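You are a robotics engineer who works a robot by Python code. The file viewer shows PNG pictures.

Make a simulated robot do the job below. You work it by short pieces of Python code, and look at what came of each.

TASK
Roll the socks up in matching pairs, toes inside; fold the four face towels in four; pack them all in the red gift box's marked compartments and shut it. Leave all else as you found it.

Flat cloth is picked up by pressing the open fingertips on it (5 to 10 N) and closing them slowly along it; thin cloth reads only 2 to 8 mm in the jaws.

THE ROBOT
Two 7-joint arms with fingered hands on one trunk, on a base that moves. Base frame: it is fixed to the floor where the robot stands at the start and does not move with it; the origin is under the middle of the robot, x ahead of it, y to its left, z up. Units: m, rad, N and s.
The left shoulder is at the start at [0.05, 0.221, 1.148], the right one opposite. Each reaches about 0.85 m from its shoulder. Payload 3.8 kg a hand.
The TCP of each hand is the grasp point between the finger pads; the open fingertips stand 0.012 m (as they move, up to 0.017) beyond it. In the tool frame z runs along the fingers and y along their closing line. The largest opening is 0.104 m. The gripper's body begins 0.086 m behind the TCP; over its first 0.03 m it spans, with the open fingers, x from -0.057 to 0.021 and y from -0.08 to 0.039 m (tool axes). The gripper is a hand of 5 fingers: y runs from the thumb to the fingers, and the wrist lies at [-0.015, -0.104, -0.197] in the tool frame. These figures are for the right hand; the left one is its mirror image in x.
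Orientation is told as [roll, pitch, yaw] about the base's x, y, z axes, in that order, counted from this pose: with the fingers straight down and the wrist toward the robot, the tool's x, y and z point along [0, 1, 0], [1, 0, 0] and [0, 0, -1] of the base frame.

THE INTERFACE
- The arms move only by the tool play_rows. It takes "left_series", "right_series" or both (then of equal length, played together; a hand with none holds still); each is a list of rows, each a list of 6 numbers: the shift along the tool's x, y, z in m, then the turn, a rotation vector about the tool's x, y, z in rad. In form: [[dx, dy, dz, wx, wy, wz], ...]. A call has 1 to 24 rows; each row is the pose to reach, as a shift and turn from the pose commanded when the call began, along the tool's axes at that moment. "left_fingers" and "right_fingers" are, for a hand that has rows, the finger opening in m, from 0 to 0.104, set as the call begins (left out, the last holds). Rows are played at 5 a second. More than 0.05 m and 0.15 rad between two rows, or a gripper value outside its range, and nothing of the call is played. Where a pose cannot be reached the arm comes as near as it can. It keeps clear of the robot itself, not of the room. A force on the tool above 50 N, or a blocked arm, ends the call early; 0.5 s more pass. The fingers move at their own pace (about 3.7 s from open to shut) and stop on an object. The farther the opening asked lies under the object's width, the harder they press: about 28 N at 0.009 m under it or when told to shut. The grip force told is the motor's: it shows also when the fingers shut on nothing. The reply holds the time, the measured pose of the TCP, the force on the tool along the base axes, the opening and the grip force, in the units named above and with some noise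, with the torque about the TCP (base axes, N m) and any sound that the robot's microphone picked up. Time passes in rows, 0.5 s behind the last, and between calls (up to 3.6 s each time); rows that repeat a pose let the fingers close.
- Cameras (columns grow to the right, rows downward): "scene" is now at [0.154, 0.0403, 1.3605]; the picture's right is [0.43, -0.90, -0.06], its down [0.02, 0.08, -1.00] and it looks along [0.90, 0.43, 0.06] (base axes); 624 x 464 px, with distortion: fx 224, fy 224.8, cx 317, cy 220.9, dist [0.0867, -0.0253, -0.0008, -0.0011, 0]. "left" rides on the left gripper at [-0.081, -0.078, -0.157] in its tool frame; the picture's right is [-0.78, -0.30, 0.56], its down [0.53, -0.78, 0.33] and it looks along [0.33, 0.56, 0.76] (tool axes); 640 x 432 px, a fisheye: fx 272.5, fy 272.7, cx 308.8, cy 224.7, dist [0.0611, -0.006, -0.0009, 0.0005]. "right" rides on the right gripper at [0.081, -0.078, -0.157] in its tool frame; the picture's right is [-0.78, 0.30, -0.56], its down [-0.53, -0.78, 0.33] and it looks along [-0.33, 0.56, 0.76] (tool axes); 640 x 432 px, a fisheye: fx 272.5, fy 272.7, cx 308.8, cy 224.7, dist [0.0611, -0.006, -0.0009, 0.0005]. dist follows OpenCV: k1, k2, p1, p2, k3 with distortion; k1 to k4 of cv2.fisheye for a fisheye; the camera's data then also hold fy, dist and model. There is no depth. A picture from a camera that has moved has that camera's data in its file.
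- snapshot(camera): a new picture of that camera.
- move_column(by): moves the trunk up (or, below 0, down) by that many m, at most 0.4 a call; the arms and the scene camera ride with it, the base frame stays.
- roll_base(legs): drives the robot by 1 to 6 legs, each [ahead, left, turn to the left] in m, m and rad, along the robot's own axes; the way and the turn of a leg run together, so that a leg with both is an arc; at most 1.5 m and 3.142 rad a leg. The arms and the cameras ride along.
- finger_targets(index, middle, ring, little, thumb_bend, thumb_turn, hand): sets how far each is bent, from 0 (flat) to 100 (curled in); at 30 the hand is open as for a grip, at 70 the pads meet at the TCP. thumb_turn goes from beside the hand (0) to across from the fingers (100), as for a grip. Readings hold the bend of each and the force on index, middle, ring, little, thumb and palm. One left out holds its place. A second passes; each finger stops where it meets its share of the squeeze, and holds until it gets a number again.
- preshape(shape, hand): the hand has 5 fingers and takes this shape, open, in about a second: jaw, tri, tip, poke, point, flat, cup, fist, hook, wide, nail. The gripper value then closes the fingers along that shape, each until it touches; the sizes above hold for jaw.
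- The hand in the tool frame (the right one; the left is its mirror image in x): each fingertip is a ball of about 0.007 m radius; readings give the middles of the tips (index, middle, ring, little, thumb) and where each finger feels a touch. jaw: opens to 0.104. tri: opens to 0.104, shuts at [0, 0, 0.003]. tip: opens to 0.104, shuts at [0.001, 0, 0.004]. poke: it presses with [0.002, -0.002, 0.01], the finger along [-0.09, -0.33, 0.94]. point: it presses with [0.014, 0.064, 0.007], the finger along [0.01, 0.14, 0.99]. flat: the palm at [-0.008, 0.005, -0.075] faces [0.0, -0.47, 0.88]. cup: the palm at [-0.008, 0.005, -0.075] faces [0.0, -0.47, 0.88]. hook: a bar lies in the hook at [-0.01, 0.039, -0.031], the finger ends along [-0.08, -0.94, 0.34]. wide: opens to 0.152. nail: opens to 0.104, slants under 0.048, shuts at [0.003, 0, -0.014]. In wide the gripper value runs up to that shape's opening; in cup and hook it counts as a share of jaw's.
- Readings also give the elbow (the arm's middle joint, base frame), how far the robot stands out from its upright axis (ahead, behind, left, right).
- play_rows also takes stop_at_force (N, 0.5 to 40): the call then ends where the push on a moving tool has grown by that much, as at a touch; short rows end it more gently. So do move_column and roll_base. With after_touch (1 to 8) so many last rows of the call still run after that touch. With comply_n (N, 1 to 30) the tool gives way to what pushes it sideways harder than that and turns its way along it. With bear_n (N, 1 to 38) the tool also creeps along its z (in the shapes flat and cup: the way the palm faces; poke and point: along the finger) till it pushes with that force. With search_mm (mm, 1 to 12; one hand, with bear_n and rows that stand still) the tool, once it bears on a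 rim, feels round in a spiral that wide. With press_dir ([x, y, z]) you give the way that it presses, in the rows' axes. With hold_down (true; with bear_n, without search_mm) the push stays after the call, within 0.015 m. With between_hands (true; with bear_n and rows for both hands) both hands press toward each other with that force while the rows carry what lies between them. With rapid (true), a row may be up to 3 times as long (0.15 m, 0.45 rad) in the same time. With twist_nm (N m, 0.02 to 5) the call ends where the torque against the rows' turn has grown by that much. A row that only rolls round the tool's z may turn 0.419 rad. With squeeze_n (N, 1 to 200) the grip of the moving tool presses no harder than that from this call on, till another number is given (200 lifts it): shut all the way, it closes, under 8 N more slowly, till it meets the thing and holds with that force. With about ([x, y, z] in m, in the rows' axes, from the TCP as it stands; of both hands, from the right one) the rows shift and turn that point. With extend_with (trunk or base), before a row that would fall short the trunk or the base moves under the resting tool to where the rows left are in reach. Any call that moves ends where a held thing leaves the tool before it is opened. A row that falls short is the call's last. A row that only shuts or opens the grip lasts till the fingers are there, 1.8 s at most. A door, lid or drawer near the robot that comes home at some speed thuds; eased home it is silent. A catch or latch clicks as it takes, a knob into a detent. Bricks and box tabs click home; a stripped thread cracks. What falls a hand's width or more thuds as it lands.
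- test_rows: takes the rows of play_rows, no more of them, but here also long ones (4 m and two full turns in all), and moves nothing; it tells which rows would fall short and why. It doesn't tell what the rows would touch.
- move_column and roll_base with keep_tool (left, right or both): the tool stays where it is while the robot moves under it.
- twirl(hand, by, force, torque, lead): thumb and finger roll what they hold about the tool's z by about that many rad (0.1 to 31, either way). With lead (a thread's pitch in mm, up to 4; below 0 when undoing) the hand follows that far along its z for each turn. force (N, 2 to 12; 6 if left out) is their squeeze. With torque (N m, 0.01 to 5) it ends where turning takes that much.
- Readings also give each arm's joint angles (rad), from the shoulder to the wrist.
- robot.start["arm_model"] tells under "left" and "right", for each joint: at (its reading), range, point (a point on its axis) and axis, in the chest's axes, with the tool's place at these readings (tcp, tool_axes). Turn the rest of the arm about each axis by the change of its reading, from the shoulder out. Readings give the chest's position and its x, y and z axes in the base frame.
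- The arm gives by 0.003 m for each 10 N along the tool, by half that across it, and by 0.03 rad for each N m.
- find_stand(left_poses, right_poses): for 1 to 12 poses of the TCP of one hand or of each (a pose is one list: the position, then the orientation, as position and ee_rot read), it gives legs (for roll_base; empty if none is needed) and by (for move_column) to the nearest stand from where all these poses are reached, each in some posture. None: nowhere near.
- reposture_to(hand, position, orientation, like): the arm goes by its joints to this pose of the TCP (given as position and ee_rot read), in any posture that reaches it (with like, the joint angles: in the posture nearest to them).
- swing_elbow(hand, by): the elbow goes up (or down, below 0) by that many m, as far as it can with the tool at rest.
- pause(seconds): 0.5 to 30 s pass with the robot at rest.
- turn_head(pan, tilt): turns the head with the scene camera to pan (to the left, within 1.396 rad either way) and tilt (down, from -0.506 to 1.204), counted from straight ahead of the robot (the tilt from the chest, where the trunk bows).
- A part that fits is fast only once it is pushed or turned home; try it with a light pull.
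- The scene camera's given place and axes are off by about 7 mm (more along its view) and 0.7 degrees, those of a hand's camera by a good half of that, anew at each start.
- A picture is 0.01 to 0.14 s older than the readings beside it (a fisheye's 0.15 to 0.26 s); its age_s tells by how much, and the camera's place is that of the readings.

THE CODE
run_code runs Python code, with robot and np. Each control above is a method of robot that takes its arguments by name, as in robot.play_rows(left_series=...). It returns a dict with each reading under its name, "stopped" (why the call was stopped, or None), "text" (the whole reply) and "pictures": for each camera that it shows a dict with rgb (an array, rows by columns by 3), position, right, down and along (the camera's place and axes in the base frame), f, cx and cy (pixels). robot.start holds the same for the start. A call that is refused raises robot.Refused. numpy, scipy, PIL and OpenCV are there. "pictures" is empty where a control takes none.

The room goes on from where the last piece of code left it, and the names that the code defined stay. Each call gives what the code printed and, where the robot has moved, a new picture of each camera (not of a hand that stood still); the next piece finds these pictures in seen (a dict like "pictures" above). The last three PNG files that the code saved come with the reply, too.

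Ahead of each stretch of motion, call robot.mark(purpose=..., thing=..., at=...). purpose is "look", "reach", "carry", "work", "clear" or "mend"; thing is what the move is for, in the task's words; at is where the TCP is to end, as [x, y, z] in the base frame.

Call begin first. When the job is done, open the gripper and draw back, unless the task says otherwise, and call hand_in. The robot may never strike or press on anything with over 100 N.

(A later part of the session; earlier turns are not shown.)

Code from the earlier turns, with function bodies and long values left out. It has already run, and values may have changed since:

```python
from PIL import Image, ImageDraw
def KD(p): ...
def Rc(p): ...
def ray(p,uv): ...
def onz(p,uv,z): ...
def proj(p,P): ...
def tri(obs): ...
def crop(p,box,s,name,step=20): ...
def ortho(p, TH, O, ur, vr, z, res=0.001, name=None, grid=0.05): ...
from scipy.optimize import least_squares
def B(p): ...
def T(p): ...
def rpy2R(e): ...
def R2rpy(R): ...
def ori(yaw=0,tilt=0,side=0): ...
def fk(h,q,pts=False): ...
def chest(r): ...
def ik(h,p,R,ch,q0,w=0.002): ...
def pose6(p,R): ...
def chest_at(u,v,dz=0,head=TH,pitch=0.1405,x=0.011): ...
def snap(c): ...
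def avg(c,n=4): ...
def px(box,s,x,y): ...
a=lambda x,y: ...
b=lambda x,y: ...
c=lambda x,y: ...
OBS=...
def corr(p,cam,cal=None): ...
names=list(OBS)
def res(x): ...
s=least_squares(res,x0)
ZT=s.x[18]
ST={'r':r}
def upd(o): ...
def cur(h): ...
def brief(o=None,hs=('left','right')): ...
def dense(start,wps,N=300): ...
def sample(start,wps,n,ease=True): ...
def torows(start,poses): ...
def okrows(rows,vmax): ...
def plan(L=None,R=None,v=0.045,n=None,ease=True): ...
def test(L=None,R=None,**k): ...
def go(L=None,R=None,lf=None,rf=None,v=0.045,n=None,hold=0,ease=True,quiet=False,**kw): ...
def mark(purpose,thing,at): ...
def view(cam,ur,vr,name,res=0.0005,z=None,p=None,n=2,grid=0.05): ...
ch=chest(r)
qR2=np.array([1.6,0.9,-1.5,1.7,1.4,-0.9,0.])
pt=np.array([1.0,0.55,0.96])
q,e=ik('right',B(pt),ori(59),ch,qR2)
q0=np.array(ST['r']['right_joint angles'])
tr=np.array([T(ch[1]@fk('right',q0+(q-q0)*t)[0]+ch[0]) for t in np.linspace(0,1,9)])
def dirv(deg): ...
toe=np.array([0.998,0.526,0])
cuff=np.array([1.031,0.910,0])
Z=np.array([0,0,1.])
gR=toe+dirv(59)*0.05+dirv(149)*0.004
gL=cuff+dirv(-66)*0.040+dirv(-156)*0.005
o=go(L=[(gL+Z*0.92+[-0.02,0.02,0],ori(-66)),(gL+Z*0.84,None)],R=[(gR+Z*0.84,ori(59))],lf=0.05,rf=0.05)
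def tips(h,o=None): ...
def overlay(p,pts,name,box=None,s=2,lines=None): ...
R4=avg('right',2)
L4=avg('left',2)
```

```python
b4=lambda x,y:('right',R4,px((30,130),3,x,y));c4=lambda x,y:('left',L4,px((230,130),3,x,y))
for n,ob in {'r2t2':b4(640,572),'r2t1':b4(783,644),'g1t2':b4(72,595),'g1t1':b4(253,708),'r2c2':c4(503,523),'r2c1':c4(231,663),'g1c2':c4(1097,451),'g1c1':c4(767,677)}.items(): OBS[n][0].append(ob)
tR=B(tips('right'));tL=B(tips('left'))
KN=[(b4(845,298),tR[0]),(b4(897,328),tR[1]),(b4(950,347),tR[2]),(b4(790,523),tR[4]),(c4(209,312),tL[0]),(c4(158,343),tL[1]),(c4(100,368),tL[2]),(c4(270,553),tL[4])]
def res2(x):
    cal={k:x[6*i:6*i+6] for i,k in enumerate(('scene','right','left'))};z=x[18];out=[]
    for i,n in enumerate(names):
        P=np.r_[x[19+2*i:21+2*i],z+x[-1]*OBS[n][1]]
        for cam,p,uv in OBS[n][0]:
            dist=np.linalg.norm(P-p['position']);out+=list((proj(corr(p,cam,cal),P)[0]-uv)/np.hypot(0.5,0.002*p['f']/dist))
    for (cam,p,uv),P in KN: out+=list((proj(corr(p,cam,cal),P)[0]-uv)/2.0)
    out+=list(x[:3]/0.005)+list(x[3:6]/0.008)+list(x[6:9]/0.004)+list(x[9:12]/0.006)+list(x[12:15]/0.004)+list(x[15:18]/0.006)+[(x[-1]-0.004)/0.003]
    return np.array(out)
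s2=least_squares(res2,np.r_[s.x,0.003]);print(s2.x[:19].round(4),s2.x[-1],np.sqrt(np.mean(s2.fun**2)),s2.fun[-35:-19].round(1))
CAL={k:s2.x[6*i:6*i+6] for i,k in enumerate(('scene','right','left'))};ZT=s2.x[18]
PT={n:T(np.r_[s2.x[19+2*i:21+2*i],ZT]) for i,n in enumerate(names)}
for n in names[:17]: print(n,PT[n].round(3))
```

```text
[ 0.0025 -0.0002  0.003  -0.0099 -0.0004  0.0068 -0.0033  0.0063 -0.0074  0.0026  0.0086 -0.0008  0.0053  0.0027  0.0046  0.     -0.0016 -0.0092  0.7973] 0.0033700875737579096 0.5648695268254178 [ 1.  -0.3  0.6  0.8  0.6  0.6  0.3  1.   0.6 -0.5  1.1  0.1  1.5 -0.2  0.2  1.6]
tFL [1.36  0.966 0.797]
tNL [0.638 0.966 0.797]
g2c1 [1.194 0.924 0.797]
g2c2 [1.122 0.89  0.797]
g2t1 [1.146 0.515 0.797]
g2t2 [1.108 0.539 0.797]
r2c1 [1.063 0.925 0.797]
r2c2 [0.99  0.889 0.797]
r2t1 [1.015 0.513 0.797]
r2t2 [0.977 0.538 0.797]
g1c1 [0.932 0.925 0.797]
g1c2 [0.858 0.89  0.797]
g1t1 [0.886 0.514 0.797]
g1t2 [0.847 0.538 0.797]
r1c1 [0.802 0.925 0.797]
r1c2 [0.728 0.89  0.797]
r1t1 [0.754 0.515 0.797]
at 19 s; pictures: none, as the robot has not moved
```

```python
gR2=gR+dirv(59)*0.005+dirv(149)*0.003;gL2=gL+dirv(-66)*0.003+dirv(-156)*0.003
mark('reach','red sock',gR2+Z*0.81)
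o=go(L=[(gL2+Z*0.825,None),(gL2+Z*0.803,None)],R=[(gR2+Z*0.825,None),(gR2+Z*0.803,None)],v=0.006,ease=False,stop_at_force=3)
print(o['text'])
```

```text
t 21.4 stopped: stopped in row 6 (right hand): the force on the tool changed by as much as was asked; the commanded pose now lies on the row's line, as far along as the tool got
  left [1.0418 0.8677 0.8153] yaw -66 z [-0.  0. -1.] F [-0.1 -0.1  0.3] open 0.0488 grip 0.1 ff [0.1, 0.0, 0.1, 0.0, 0.1, 0.1] q [ 1.39  0.61 -1.38  0.84  1.95 -1.06 -1.12]
  right [1.02   0.5781 0.8168] yaw 59 z [ 0. -0. -1.] F [0.2 0.2 1.3] open 0.049 grip 0.1 ff [0.0, 0.1, 0.0, 0.0, 0.0, 0.1] q [ 1.41  0.5  -1.47  1.14  1.67 -0.84 -0.55]
   > left joints allow a turn about the tool's z of: [0.175, -2.793]
   > right joints allow a turn about the tool's z of: [2.443, -0.524]
   > stopped in row 6 (right hand): the force on the tool changed by as much as was asked; the commanded pose now lies on the row's line, as far along as the tool got
clock: 21.4
left_position: [0.3894, 1.2987, 0.8153]
left_ee_rot: [-0.003, 0.002, -0.567]
left_contact_force: [0.0, -0.1, 0.3]
left_moment: [0.02, 0.02, 0.0]
left_opening: 0.0488
left_grasp_force: 0.1
left_shape: jaw
left_bend: [51.0, 51.0, 51.0, 51.0, 50.0, 100.0]
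left_finger forces: [0.1, 0.0, 0.1, 0.0, 0.1, 0.1]
left_fingertips: [[-0.0054, 0.0324, 0.004], [0.011, 0.0319, 0.004], [0.0274, 0.033, 0.0004], [0.0419, 0.0335, -0.0119], [0.0007, -0.0327, 0.0031]]
left_joint angles: [1.393, 0.611, -1.377, 0.841, 1.953, -1.059, -1.121]
left_elbow: [0.0169, 1.229, 1.073]
right_position: [0.5312, 1.0452, 0.8168]
right_ee_rot: [-0.003, -0.001, 1.615]
right_contact_force: [0.1, 0.3, 1.3]
right_moment: [0.04, -0.03, -0.01]
right_opening: 0.049
right_grasp_force: 0.1
right_shape: jaw
right_bend: [51.0, 51.0, 51.0, 51.0, 50.0, 100.0]
right_finger forces: [0.0, 0.1, 0.0, 0.0, 0.0, 0.1]
right_fingertips: [[0.0058, 0.0323, 0.0038], [-0.0118, 0.0315, 0.0036], [-0.0275, 0.0339, -0.0003], [-0.0417, 0.0353, -0.0125], [-0.0001, -0.0318, 0.0035]]
right_joint angles: [1.407, 0.504, -1.468, 1.138, 1.667, -0.836, -0.546]
right_elbow: [0.4099, 0.648, 1.0699]
left joints allow a turn about the tool's z of: [0.175, -2.793]
right joints allow a turn about the tool's z of: [2.443, -0.524]
trunk travel left (down, up): [-0.226, 0.23]
robot x, y, heading: [-0.0339, 0.7664, 0.577]
stands out: [0.71, 0.36, 0.43, 0.41]
chest position: [-0.0231, 0.7682, 1.1531]
chest axes: [[0.8307, 0.5388, -0.14], [-0.5441, 0.839, 0.0], [0.1175, 0.0762, 0.9901]]
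head pan, tilt: [0.101, 0.75]
stopped in row 6 (right hand): the force on the tool changed by as much as was asked; the commanded pose now lies on the row's line, as far along as the tool got
at 21 s; pictures: scene, right, left
```

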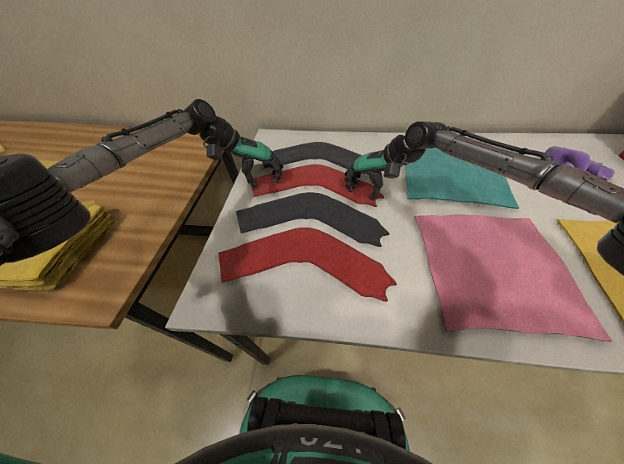

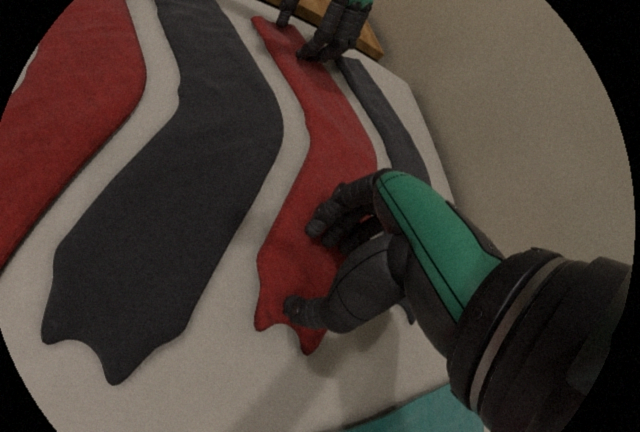

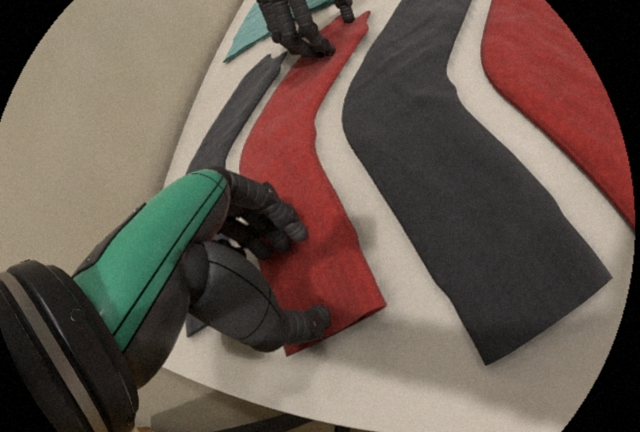

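```python
mark('reach','red sock',gR2+Z*0.81)
o=upd(robot.play_rows(left_series=[[0]*6]*4,right_series=[[0]*6]*4,bear_n=5));brief(o)
print(o['left_fingertips'],o['right_fingertips'])
```

```text
t 22.7 stopped: None
  left [1.0411 0.8671 0.8103] yaw -66 z [ 0. -0. -1.] F [-0.2 -0.3  5.3] open 0.0492 grip 0.1 ff [0.1, 0.0, 0.1, 0.0, 0.0, 0.0] q [ 1.38  0.6  -1.37  0.83  1.95 -1.05 -1.13]
  right [1.0201 0.5774 0.8166] yaw 59 z [ 0.01  0.   -1.  ] F [-0.   0.4  4.6] open 0.0492 grip 0.1 ff [0.1, 0.1, 0.0, 0.0, 0.1, 0.0] q [ 1.4   0.5  -1.46  1.13  1.67 -0.83 -0.55]
   > left joints allow a turn about the tool's z of: [0.175, -2.793]
   > right joints allow a turn about the tool's z of: [2.443, -0.524]
[[-0.0054, 0.0324, 0.004], [0.011, 0.0319, 0.004], [0.0274, 0.033, 0.0004], [0.0419, 0.0335, -0.0119], [0.0006, -0.0333, 0.0028]] [[0.0065, 0.0317, 0.0049], [-0.0118, 0.0315, 0.0036], [-0.0275, 0.0339, -0.0003], [-0.0417, 0.0353, -0.0125], [0.0001, -0.0329, 0.0025]]
at 23 s; pictures: scene, left
```

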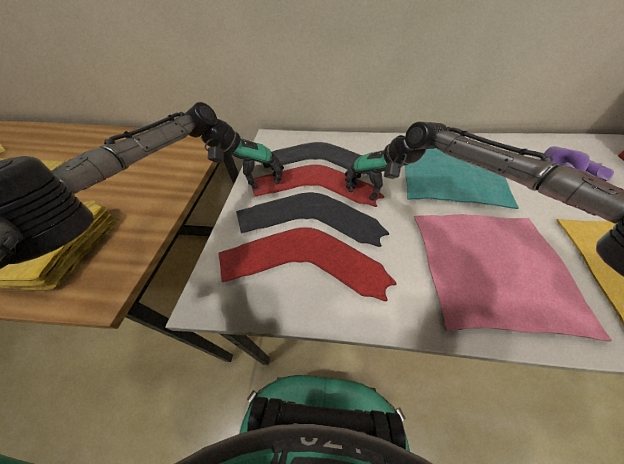

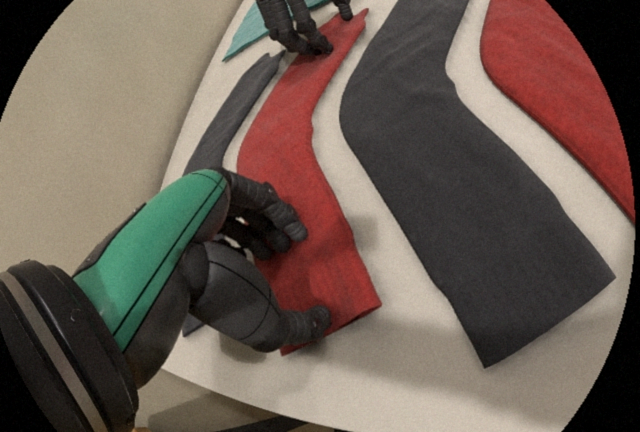

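```python
mark('work','red sock',gR2+Z*0.815)
rows=[[0,0.018*min(1,(i+1)/9),0,0,0,0] for i in range(12)]
o=upd(robot.play_rows(left_series=rows,right_series=rows,left_fingers=0,right_fingers=0,bear_n=6));brief(o)
print(o['left_fingertips'],o['right_fingertips'])
```

```text
t 25.7 stopped: None
  left [1.0488 0.8504 0.8107] yaw -66 z [ 0. -0. -1.] F [0.4 0.4 5. ] open 0.0 grip 28.0 ff [0.0, 0.1, 0.0, 0.1, 0.0, 0.0] q [ 1.39  0.55 -1.37  0.78  1.94 -1.05 -1.12]
  right [1.0291 0.5922 0.8166] yaw 59 z [ 0. -0. -1.] F [-1.   0.2  5.1] open 0.0 grip 27.9 ff [0.0, 0.0, 0.1, 0.0, 0.0, 0.1] q [ 1.41  0.44 -1.46  1.06  1.67 -0.85 -0.56]
   > left joints allow a turn about the tool's z of: [0.175, -2.618]
   > right joints allow a turn about the tool's z of: [2.269, -0.524]
[[-0.0064, 0.0049, 0.0041], [0.0104, 0.0043, 0.0042], [0.0266, -0.0005, 0.001], [0.0431, 0.0026, -0.0118], [0.0002, -0.0084, 0.0028]] [[0.0057, 0.003, 0.0039], [-0.0113, 0.0042, 0.0046], [-0.0268, -0.0008, 0.0016], [-0.0425, 0.002, -0.0125], [-0.0012, -0.0096, 0.0034]]
at 26 s; pictures: scene, right, left
```

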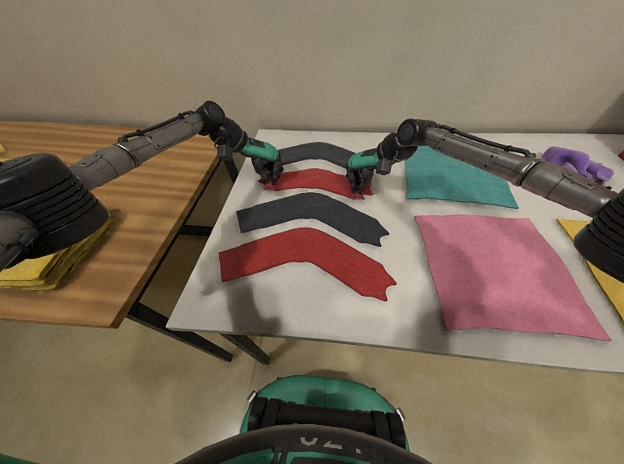

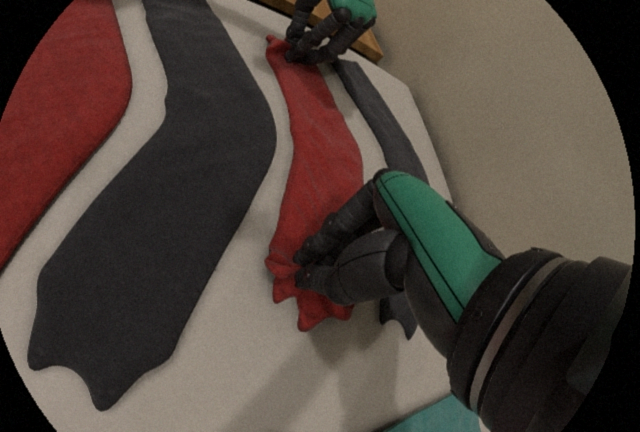

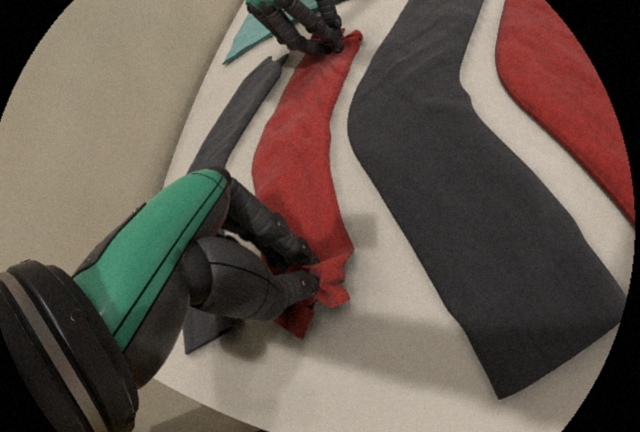

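```python
crop(seen['right'],(230,200,400,350),5,'a.png');crop(seen['left'],(230,200,400,350),5,'b.png')
pL,_=cur('left');pR,_=cur('right');G0={'left':pL.copy(),'right':pR.copy()}
mark('carry','red sock',pR+[-0.10,0,0.11])
o=go(L=[(pL+[0,0,0.05],None),(pL+[-0.03,0,0.10],None),(pL+[-0.10,0,0.11],None)],R=[(pR+[0,0,0.05],None),(pR+[-0.03,0,0.10],None),(pR+[-0.10,0,0.11],None)],v=0.025)
```

```text
t 28.6 stopped: None
  left [0.9492 0.8506 0.917 ] yaw -66 z [-0. -0. -1.] F [ 0.  -0.4 -0.1] open 0.0 grip 27.5 ff [0.0, 0.0, 0.0, 0.0, 0.0, 0.0] q [ 1.49  1.   -1.37  1.57  1.85 -1.06 -0.69]
  right [0.9299 0.5919 0.9239] yaw 59 z [-0. -0. -1.] F [0.1 0.4 0. ] open 0.0 grip 27.8 ff [0.0, 0.1, 0.1, 0.0, 0.1, 0.0] q [ 1.58  0.76 -1.48  1.71  1.54 -0.95 -0.12]
   > left joints allow a turn about the tool's z of: [2.269, -3.491]
   > right joints allow a turn about the tool's z of: [3.316, -2.443]
at 29 s; pictures: scene, right, left, a.png, b.png
```

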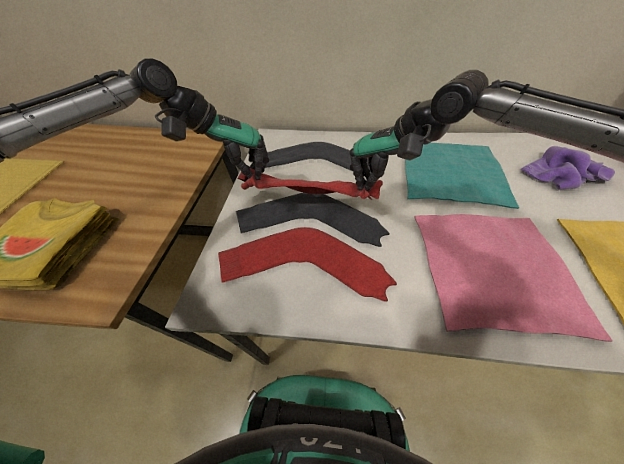

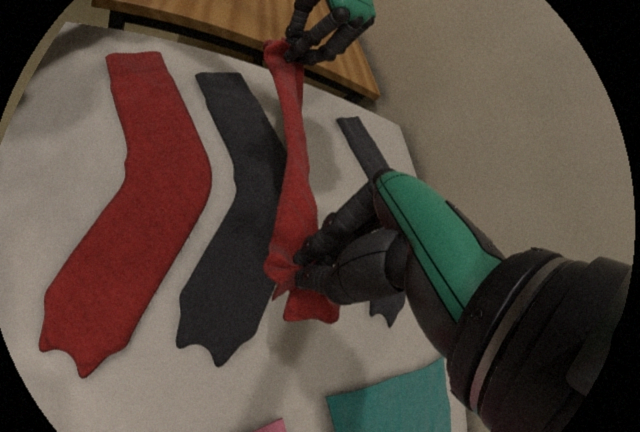

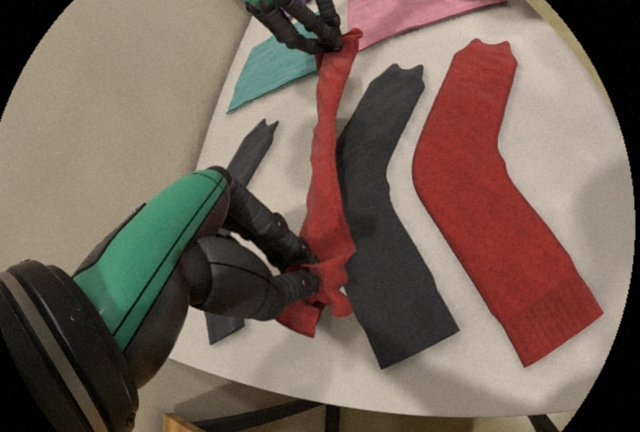

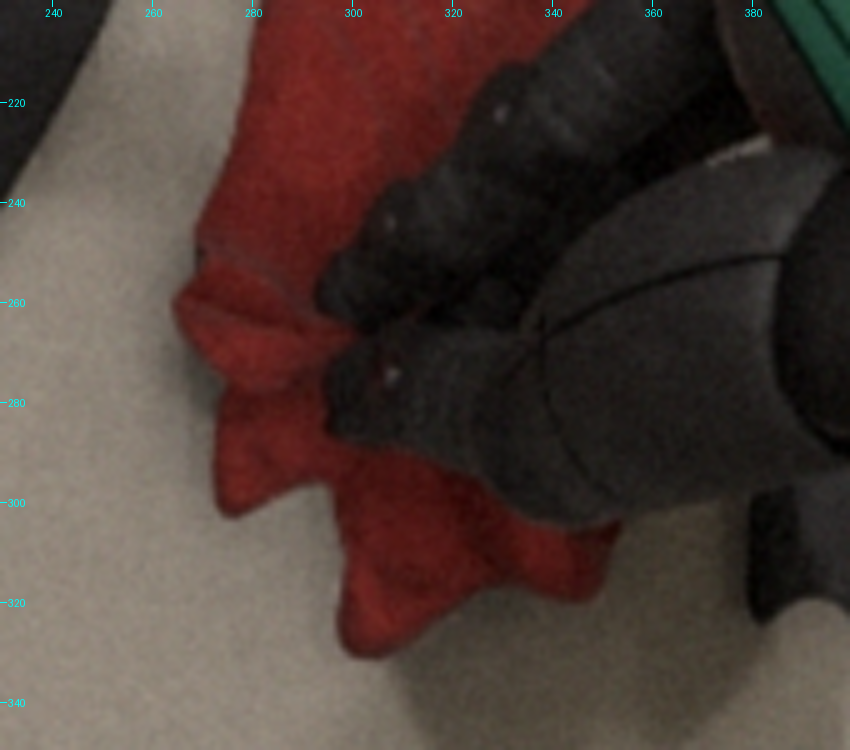

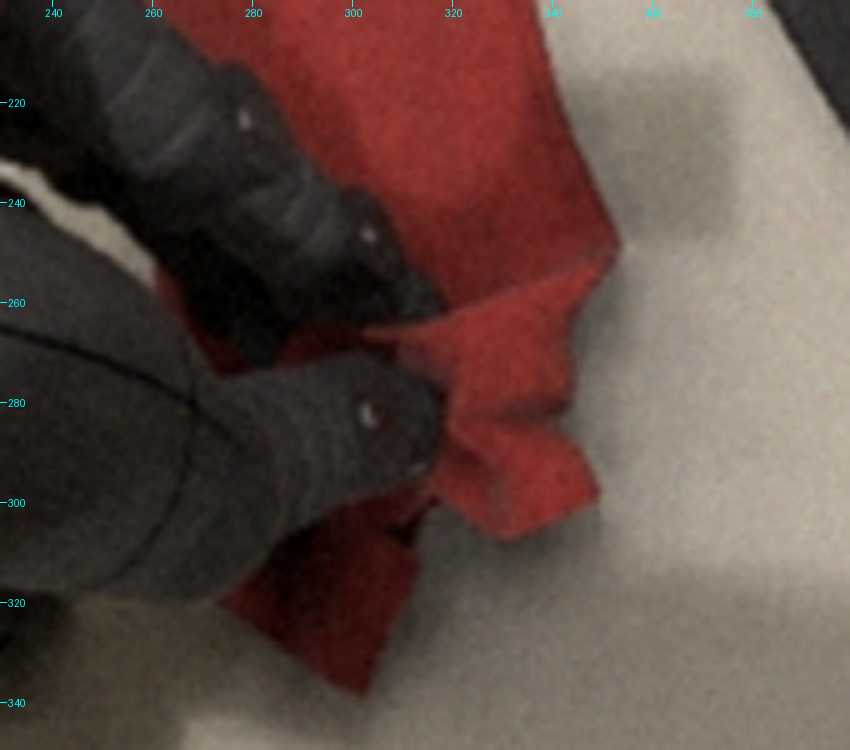

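```python
def wp(h,du,dz,inw): return (G0[h]+[du,(-inw if h=='left' else inw),dz],None)
seq=[(-0.165,0.085,0.008),(-0.22,0.055,0.008),(-0.255,0.022,0.006),(-0.262,0.008,0.005)]
mark('carry','red sock',wp('right',*seq[-1])[0])
o=go(L=[wp('left',*x) for x in seq],R=[wp('right',*x) for x in seq],v=0.02)
```

```text
t 32.0 stopped: None
  left [0.7862 0.846  0.8181] yaw -66 z [-0.  0. -1.] F [-0.1 -0.1  0.1] open 0.0 grip 27.8 ff [0.0, 0.0, 0.1, 0.0, 0.0, 0.0] q [ 1.26  1.39 -1.52  2.16  1.6  -0.7  -0.52]
  right [0.7667 0.597  0.8241] yaw 59 z [ 0.   -0.01 -1.  ] F [ 0.1 -0.1  0.2] open 0.0 grip 27.7 ff [0.1, 0.0, 0.0, 0.0, 0.1, 0.1] q [ 1.37  1.01 -1.65  2.27  0.97 -0.8   0.36]
   > left joints allow a turn about the tool's z of: [2.967, -2.793]
   > right joints allow a turn about the tool's z of: [2.269, -3.491]
at 32 s; pictures: scene, right, left
```

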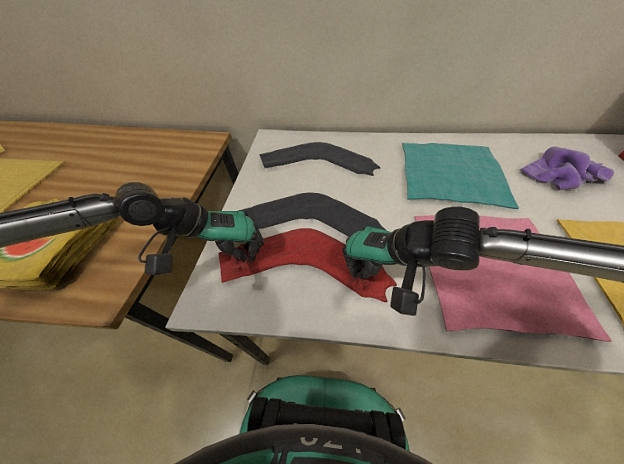

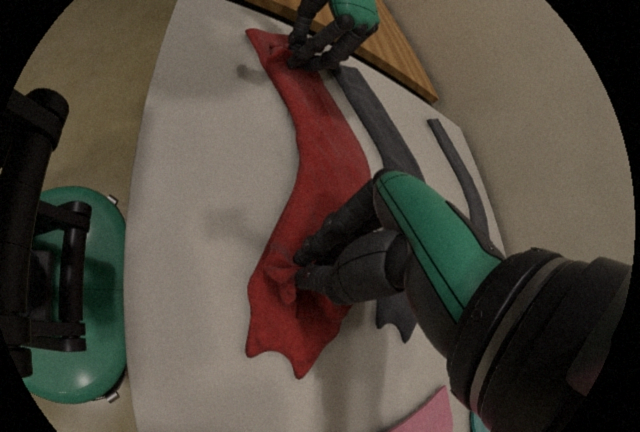

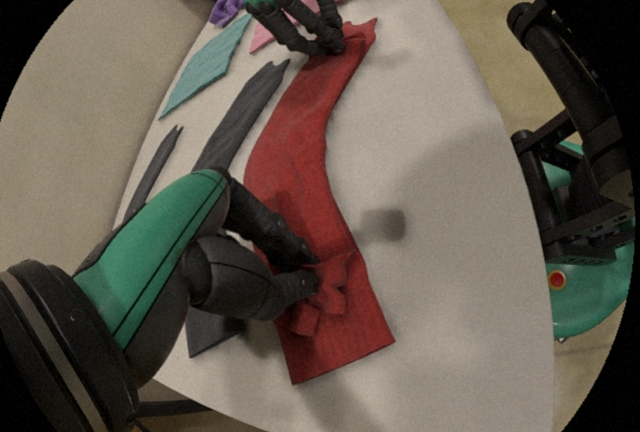

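```python
mark('clear','red sock',cur('right')[0]+Z*0.05)
rows=[[0,-0.02*min(1,(i+1)/9),0,0,0,0] for i in range(10)]
o=upd(robot.play_rows(left_series=rows,right_series=rows,left_fingers=0.046,right_fingers=0.046,bear_n=2));brief(o)
pL,_=cur('left');pR,_=cur('right')
o=go(L=[(pL+[0,0,0.03],None),(pL+[0.0,0.02,0.07],None)],R=[(pR+[0,0,0.03],None),(pR+[-0.01,-0.02,0.06],None)],v=0.025)
```

```text
t 34.4 stopped: None
  left [0.7783 0.8648 0.8148] yaw -66 z [-0.  0. -1.] F [ 0.  -0.4  0.4] open 0.0458 grip 0.1 ff [0.0, 0.1, 0.0, 0.0, 0.0, 0.0] q [ 1.24  1.45 -1.52  2.16  1.66 -0.69 -0.61]
  right [0.7564 0.5799 0.8211] yaw 59 z [ 0.   -0.01 -1.  ] F [0.2 0.1 0. ] open 0.0472 grip 0.0 ff [0.0, 0.0, 0.0, 0.0, 0.0, 0.0] q [ 1.35  1.08 -1.66  2.31  0.97 -0.78  0.33]
   > left joints allow a turn about the tool's z of: [2.967, -2.793]
   > right joints allow a turn about the tool's z of: [2.269, -3.491]
t 36.6 stopped: None
  left [0.7779 0.8851 0.8843] yaw -66 z [-0. -0. -1.] F [-0.1 -0.1  0.2] open 0.0458 grip 0.1 ff [0.0, 0.0, 0.0, 0.0, 0.0, 0.0] q [ 1.32  1.57 -1.4   2.22  1.82 -0.85 -0.65]
  right [0.7466 0.5596 0.8811] yaw 59 z [ 0.   -0.01 -1.  ] F [0.1 0.2 0. ] open 0.0472 grip 0.0 ff [0.0, 0.0, 0.1, 0.0, 0.0, 0.0] q [ 1.45  1.21 -1.57  2.43  1.18 -0.86  0.25]
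   > left joints allow a turn about the tool's z of: [2.967, -0.873]
   > right joints allow a turn about the tool's z of: [0.175, -3.491]
at 37 s; pictures: scene, right, left
```

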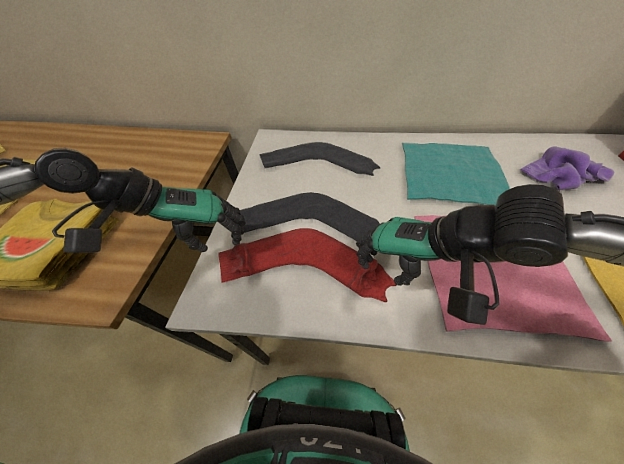

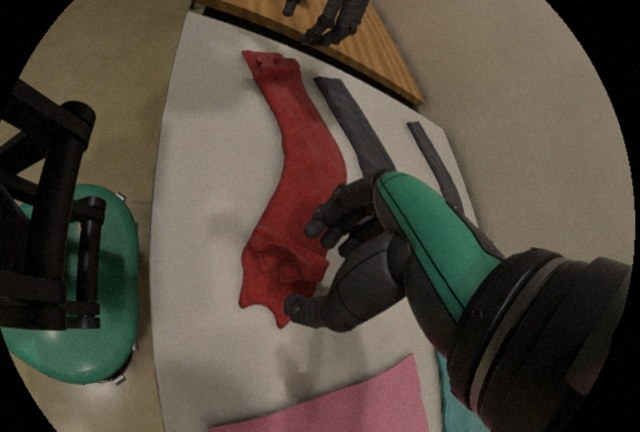

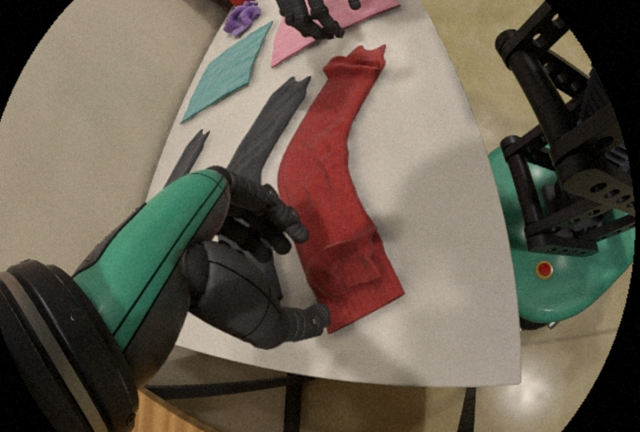

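```python
def enh(p,g=0.7,gain=1.25):
    q=dict(p);x=np.array(p['rgb']).astype(float)/255;q['rgb']=(np.clip(x**g*gain,0,1)*255).astype(np.uint8);return q
R5=avg('right',5);L5=avg('left',5);S5=avg('scene',5)
crop(enh(R5),(210,170,370,340),6,'a.png');crop(enh(L5),(260,30,420,340),4,'b.png');_=view('scene',(0.66,0.96),(0.46,0.98),'c.png',p=enh(S5))
```

```text
at 37 s; pictures: a.png, b.png, c.png
```

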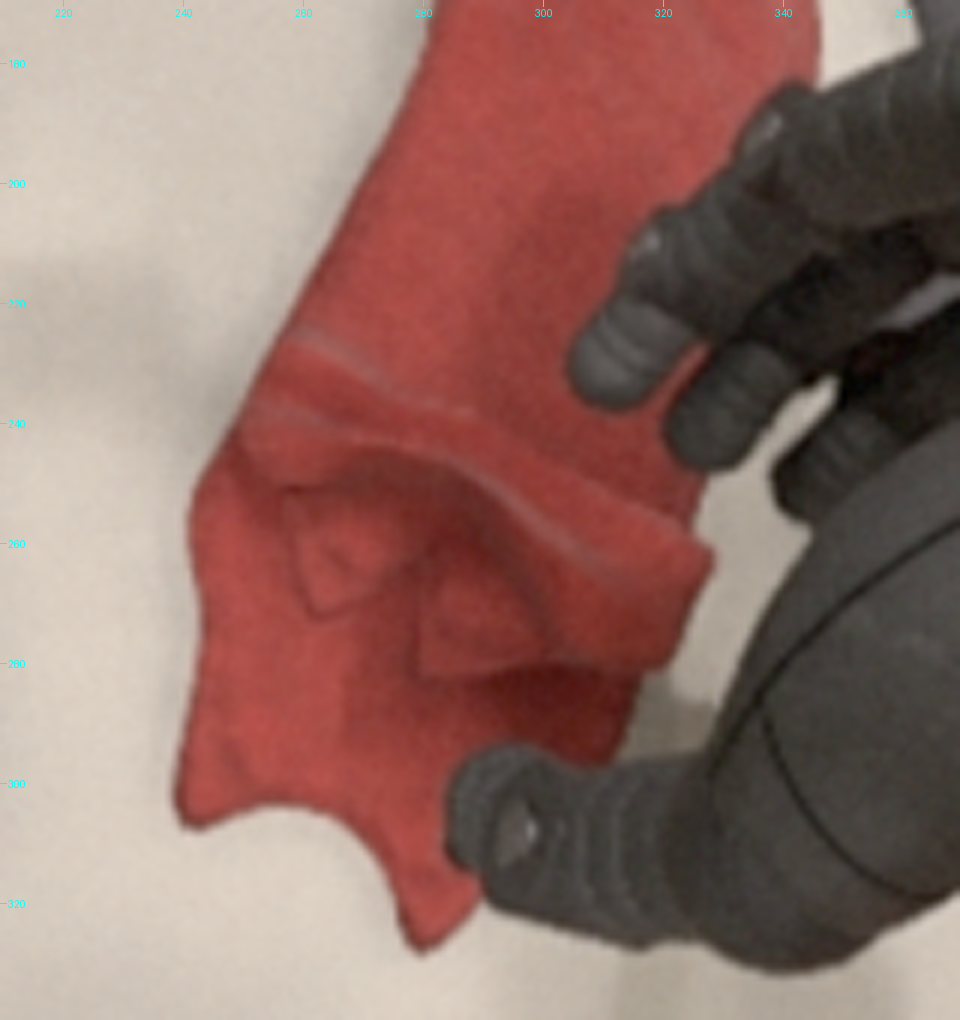

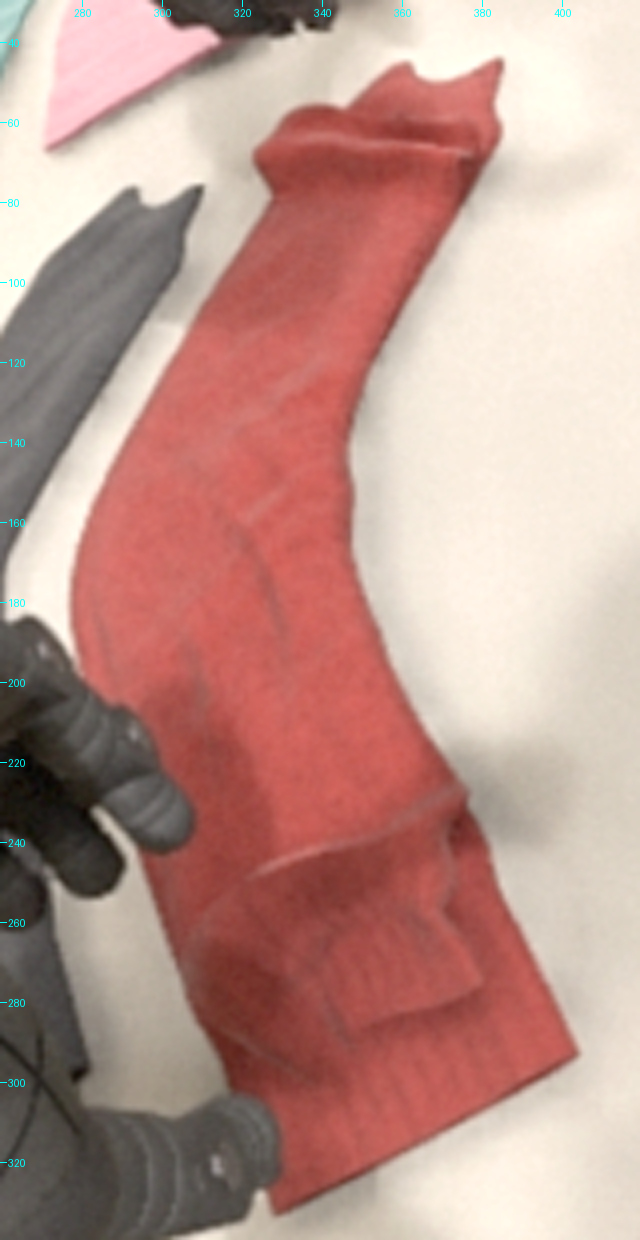

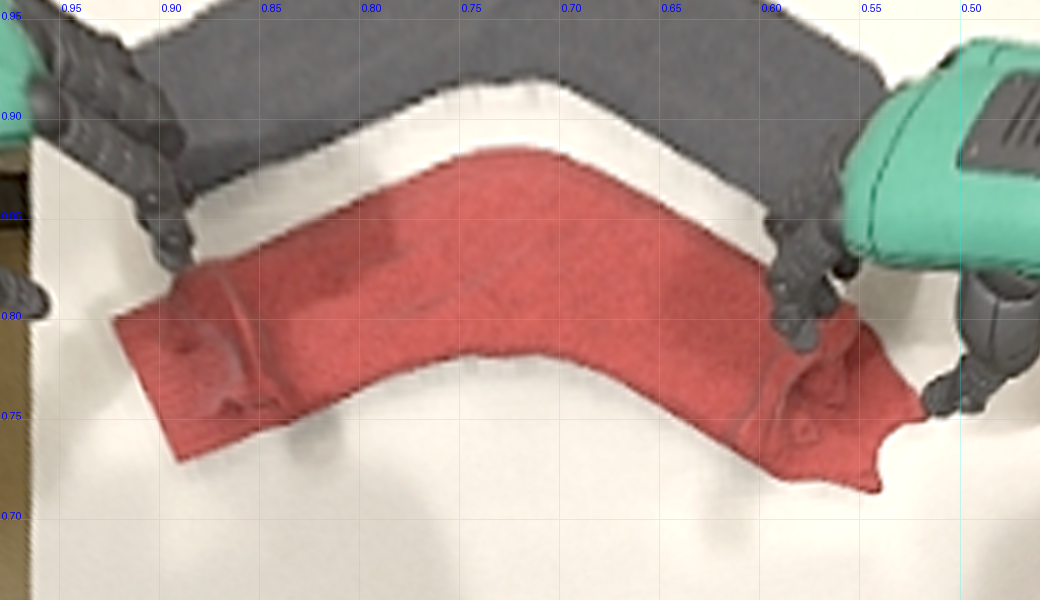

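```python
toe1=np.array([0.735,0.527,0]);D1=dirv(59);N1=dirv(149)
def sp(s,z,lat=0.006): return toe1+D1*s+N1*lat+Z*z
def bear(hs,n,rows=3,**k):
    return upd(robot.play_rows(**{h+'_series':[[0]*6]*rows for h in hs},bear_n=n,**k))
def shut(hs,op,shift,n=6,to=0.0,extra=2,**k):
    m=max(2,int(np.ceil((op-to)/0.028/0.2)));rows=[[0,shift*min(1,(i+1)/m),0,0,0,0] for i in range(m+extra)]
    a={}
    for h in hs: a[h+'_series']=rows;a[h+'_fingers']=to
    if n: a['bear_n']=n
    return upd(robot.play_rows(**a,**k))
mark('reach','red socks, toes',sp(0.056,0.82))
o=go(R=[(sp(0.056,0.85),ori(59,4)),(sp(0.056,0.823),None)],rf=0.054,v=0.02,quiet=True)
o=bear(['right'],6,4);brief(o,['right'])
pa=snap('right');pb=snap('left')
mark('work','red socks, toes',sp(0.08,0.82))
o=shut(['right'],0.054,0.024);brief(o,['right'])
crop(enh(pa),(210,190,380,350),5,'a.png');crop(enh(snap('right')),(210,190,380,350),5,'b.png')
```

```text
t 39.0 stopped: None
  right [0.7592 0.5785 0.8156] yaw 59 z [ 0.04  0.06 -1.  ] F [-0.1 -0.4  4.6] open 0.0532 grip 0.1 ff [0.0, 0.0, 0.1, 0.1, 0.0, 0.0] q [ 1.28  1.13 -1.63  2.31  0.93 -0.67  0.3 ]
   > right joints allow a turn about the tool's z of: [2.269, -3.491]
t 41.9 stopped: None
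  right [0.7711 0.5997 0.8162] yaw 59 z [ 0.04  0.06 -1.  ] F [-0.4  0.4  6.8] open 0.0 grip 28.4 ff [0.0, 0.0, 0.0, 0.0, 0.1, 0.0] q [ 1.28  1.04 -1.61  2.26  0.91 -0.7   0.34]
   > right joints allow a turn about the tool's z of: [2.443, -3.491]
at 43 s; pictures: scene, right, a.png, b.png
```

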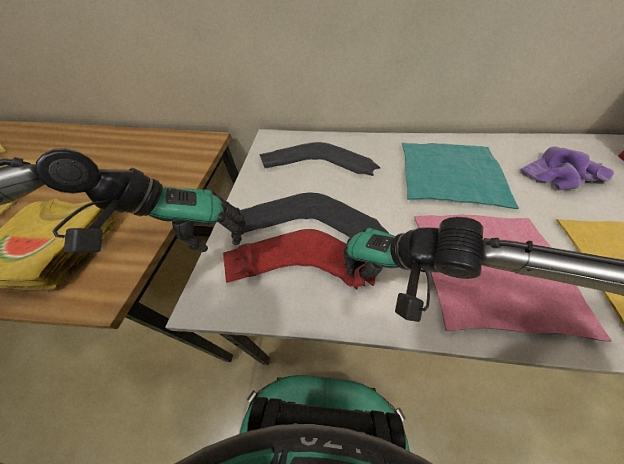

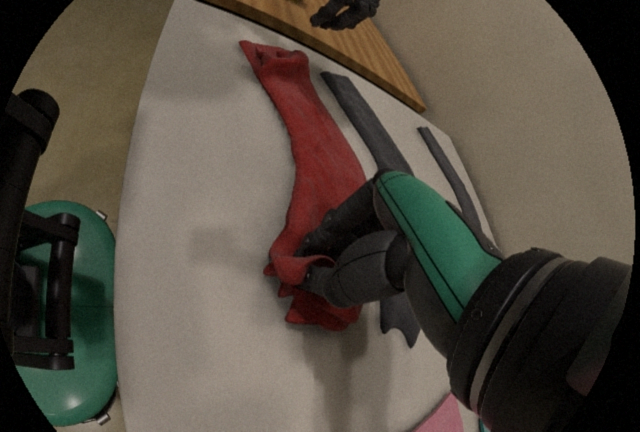

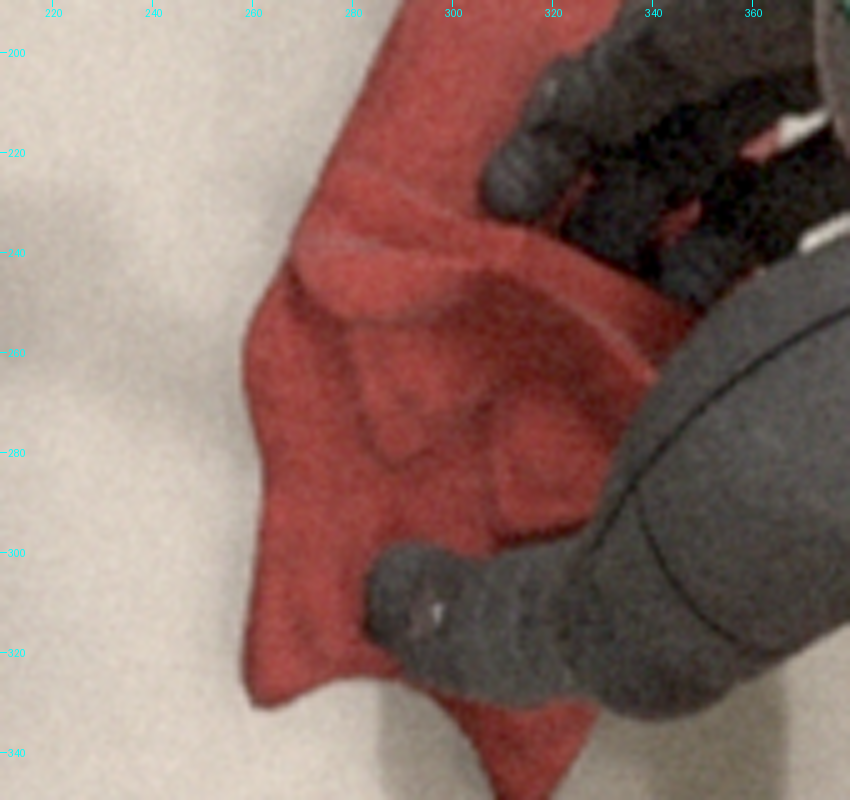

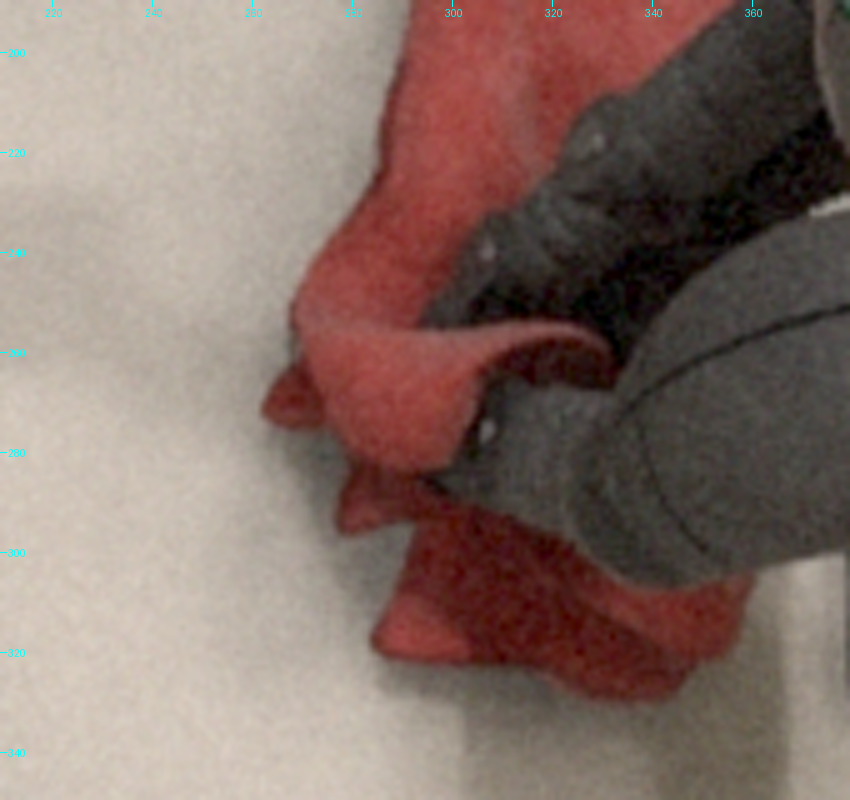

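```python
def lipw(p,R,lip=(0,0,0.010)): return (np.array(p)-T(R@np.array(lip)),R)
z0=0.806
W=[lipw(sp(0.088,z0+0.02),ori(59,-6)),lipw(sp(0.104,z0+0.035),ori(59,-18)),lipw(sp(0.125,z0+0.036),ori(59,-32)),lipw(sp(0.146,z0+0.022),ori(59,-45)),lipw(sp(0.150,z0+0.014),ori(59,-48))]
mark('work','red socks, roll',W[-1][0])
_=test(R=W)
o=go(R=W,v=0.02)
crop(enh(snap('left')),(260,0,420,200),5,'a.png');crop(enh(snap('right')),(190,150,400,360),4,'b.png')
```

```text
9 rows: every row is in reach
right fingertips at the last pose, as now bent (base frame): [[0.302, 1.001, 0.818], [0.32, 1.0, 0.819], [0.337, 1.003, 0.823], [0.351, 1.014, 0.831], [0.31, 0.992, 0.829]]
t 45.0 stopped: None
  right [0.8106 0.6642 0.8235] yaw 60 z [-0.39 -0.64 -0.67] F [0.9 0.  0.7] open 0.0 grip 28.2 ff [0.1, 0.1, 0.0, 0.1, 0.0, 0.1] q [ 1.53  0.1  -1.68  1.33  1.47 -1.59  0.2 ]
   > right joints allow a turn about the tool's z of: [1.222, -1.047]
at 45 s; pictures: scene, right, a.png, b.png
```

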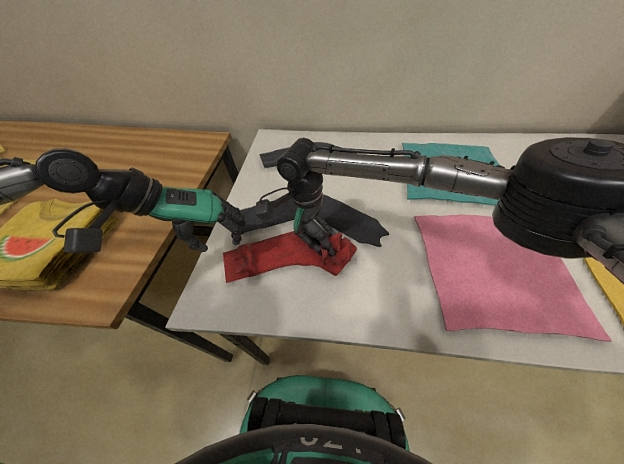

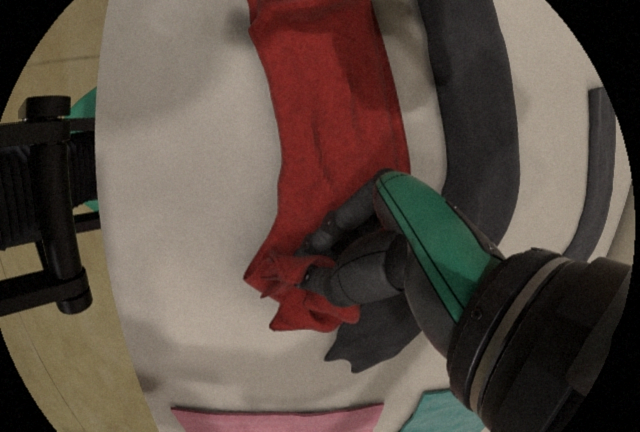

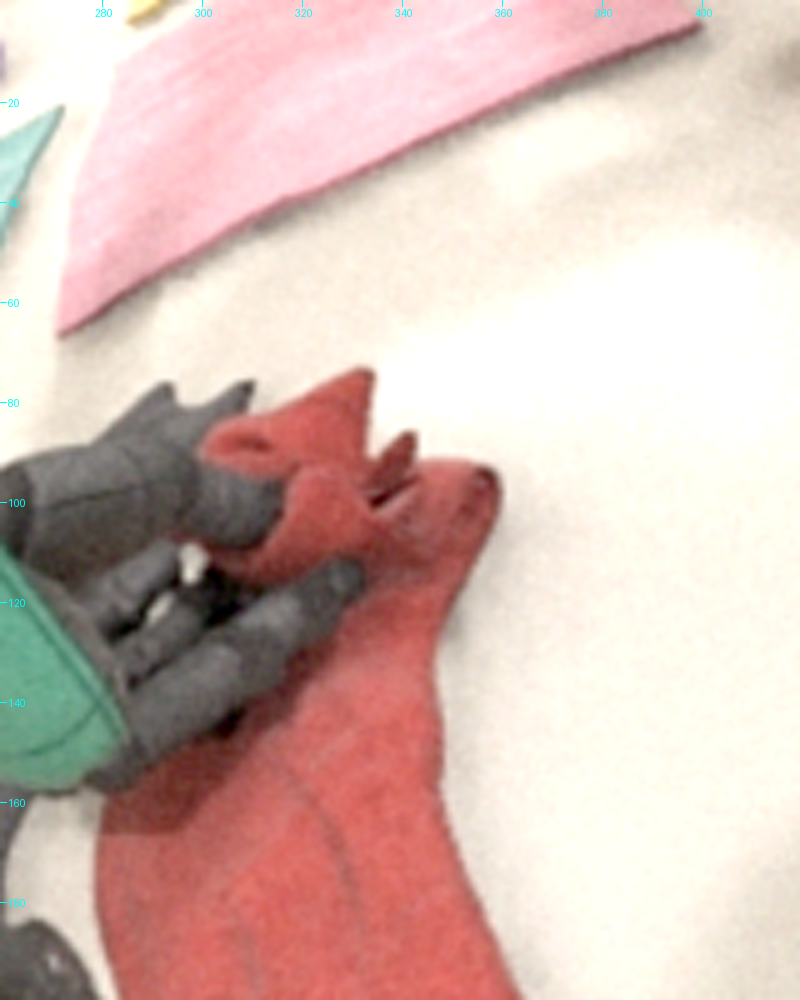

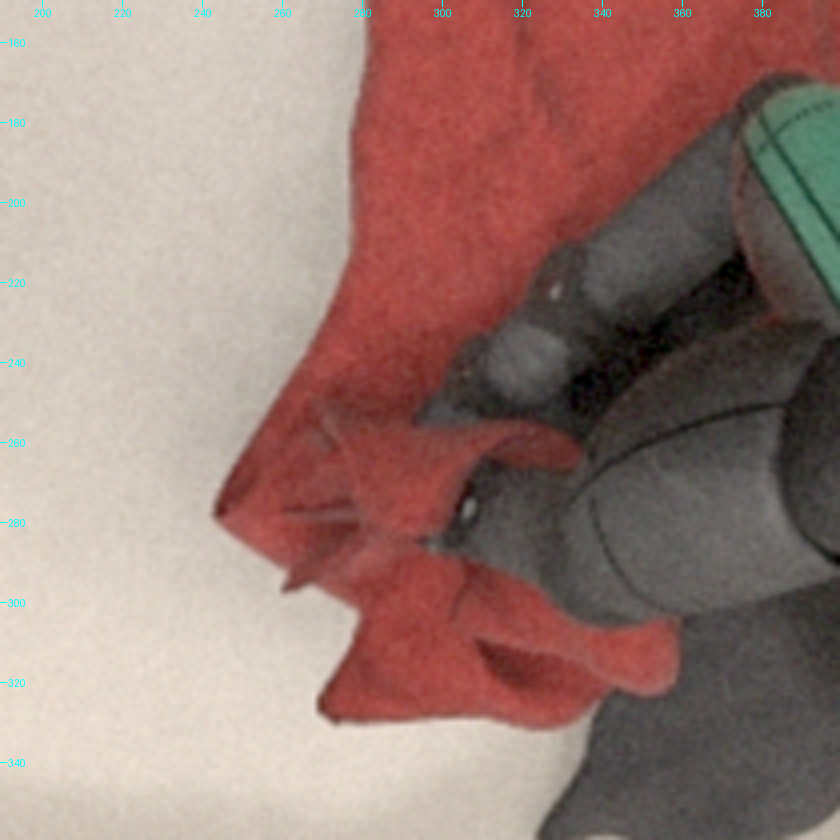

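```python
def tool(h,d):
    p,R=cur(h);return p+T(R@np.array(d,float))
mark('clear','red socks, roll',sp(0.10,0.88))
o=go(R=[(tool('right',[0,-0.008,-0.004]),None)],rf=0.022,n=4,ease=False,quiet=True)
o=go(R=[(tool('right',[0,0,-0.035]),None),(sp(0.16,0.885),ori(59,-25)),(sp(0.11,0.875),ori(59,10))],v=0.03,rf=0.035)
crop(enh(avg('left',3)),(280,40,400,170),7,'a.png');crop(enh(avg('right',3)),(210,170,370,330),6,'b.png')
```

```text
t 49.1 stopped: None
  right [0.7858 0.6247 0.8735] yaw 59 z [ 0.08  0.15 -0.99] F [-0.   0.1  0. ] open 0.0362 grip 0.0 ff [0.0, 0.0, 0.1, 0.1, 0.0, 0.0] q [ 1.31  1.02 -1.49  2.3   0.98 -0.72  0.36]
   > right joints allow a turn about the tool's z of: [2.269, -3.491]
at 49 s; pictures: scene, right, a.png, b.png
```

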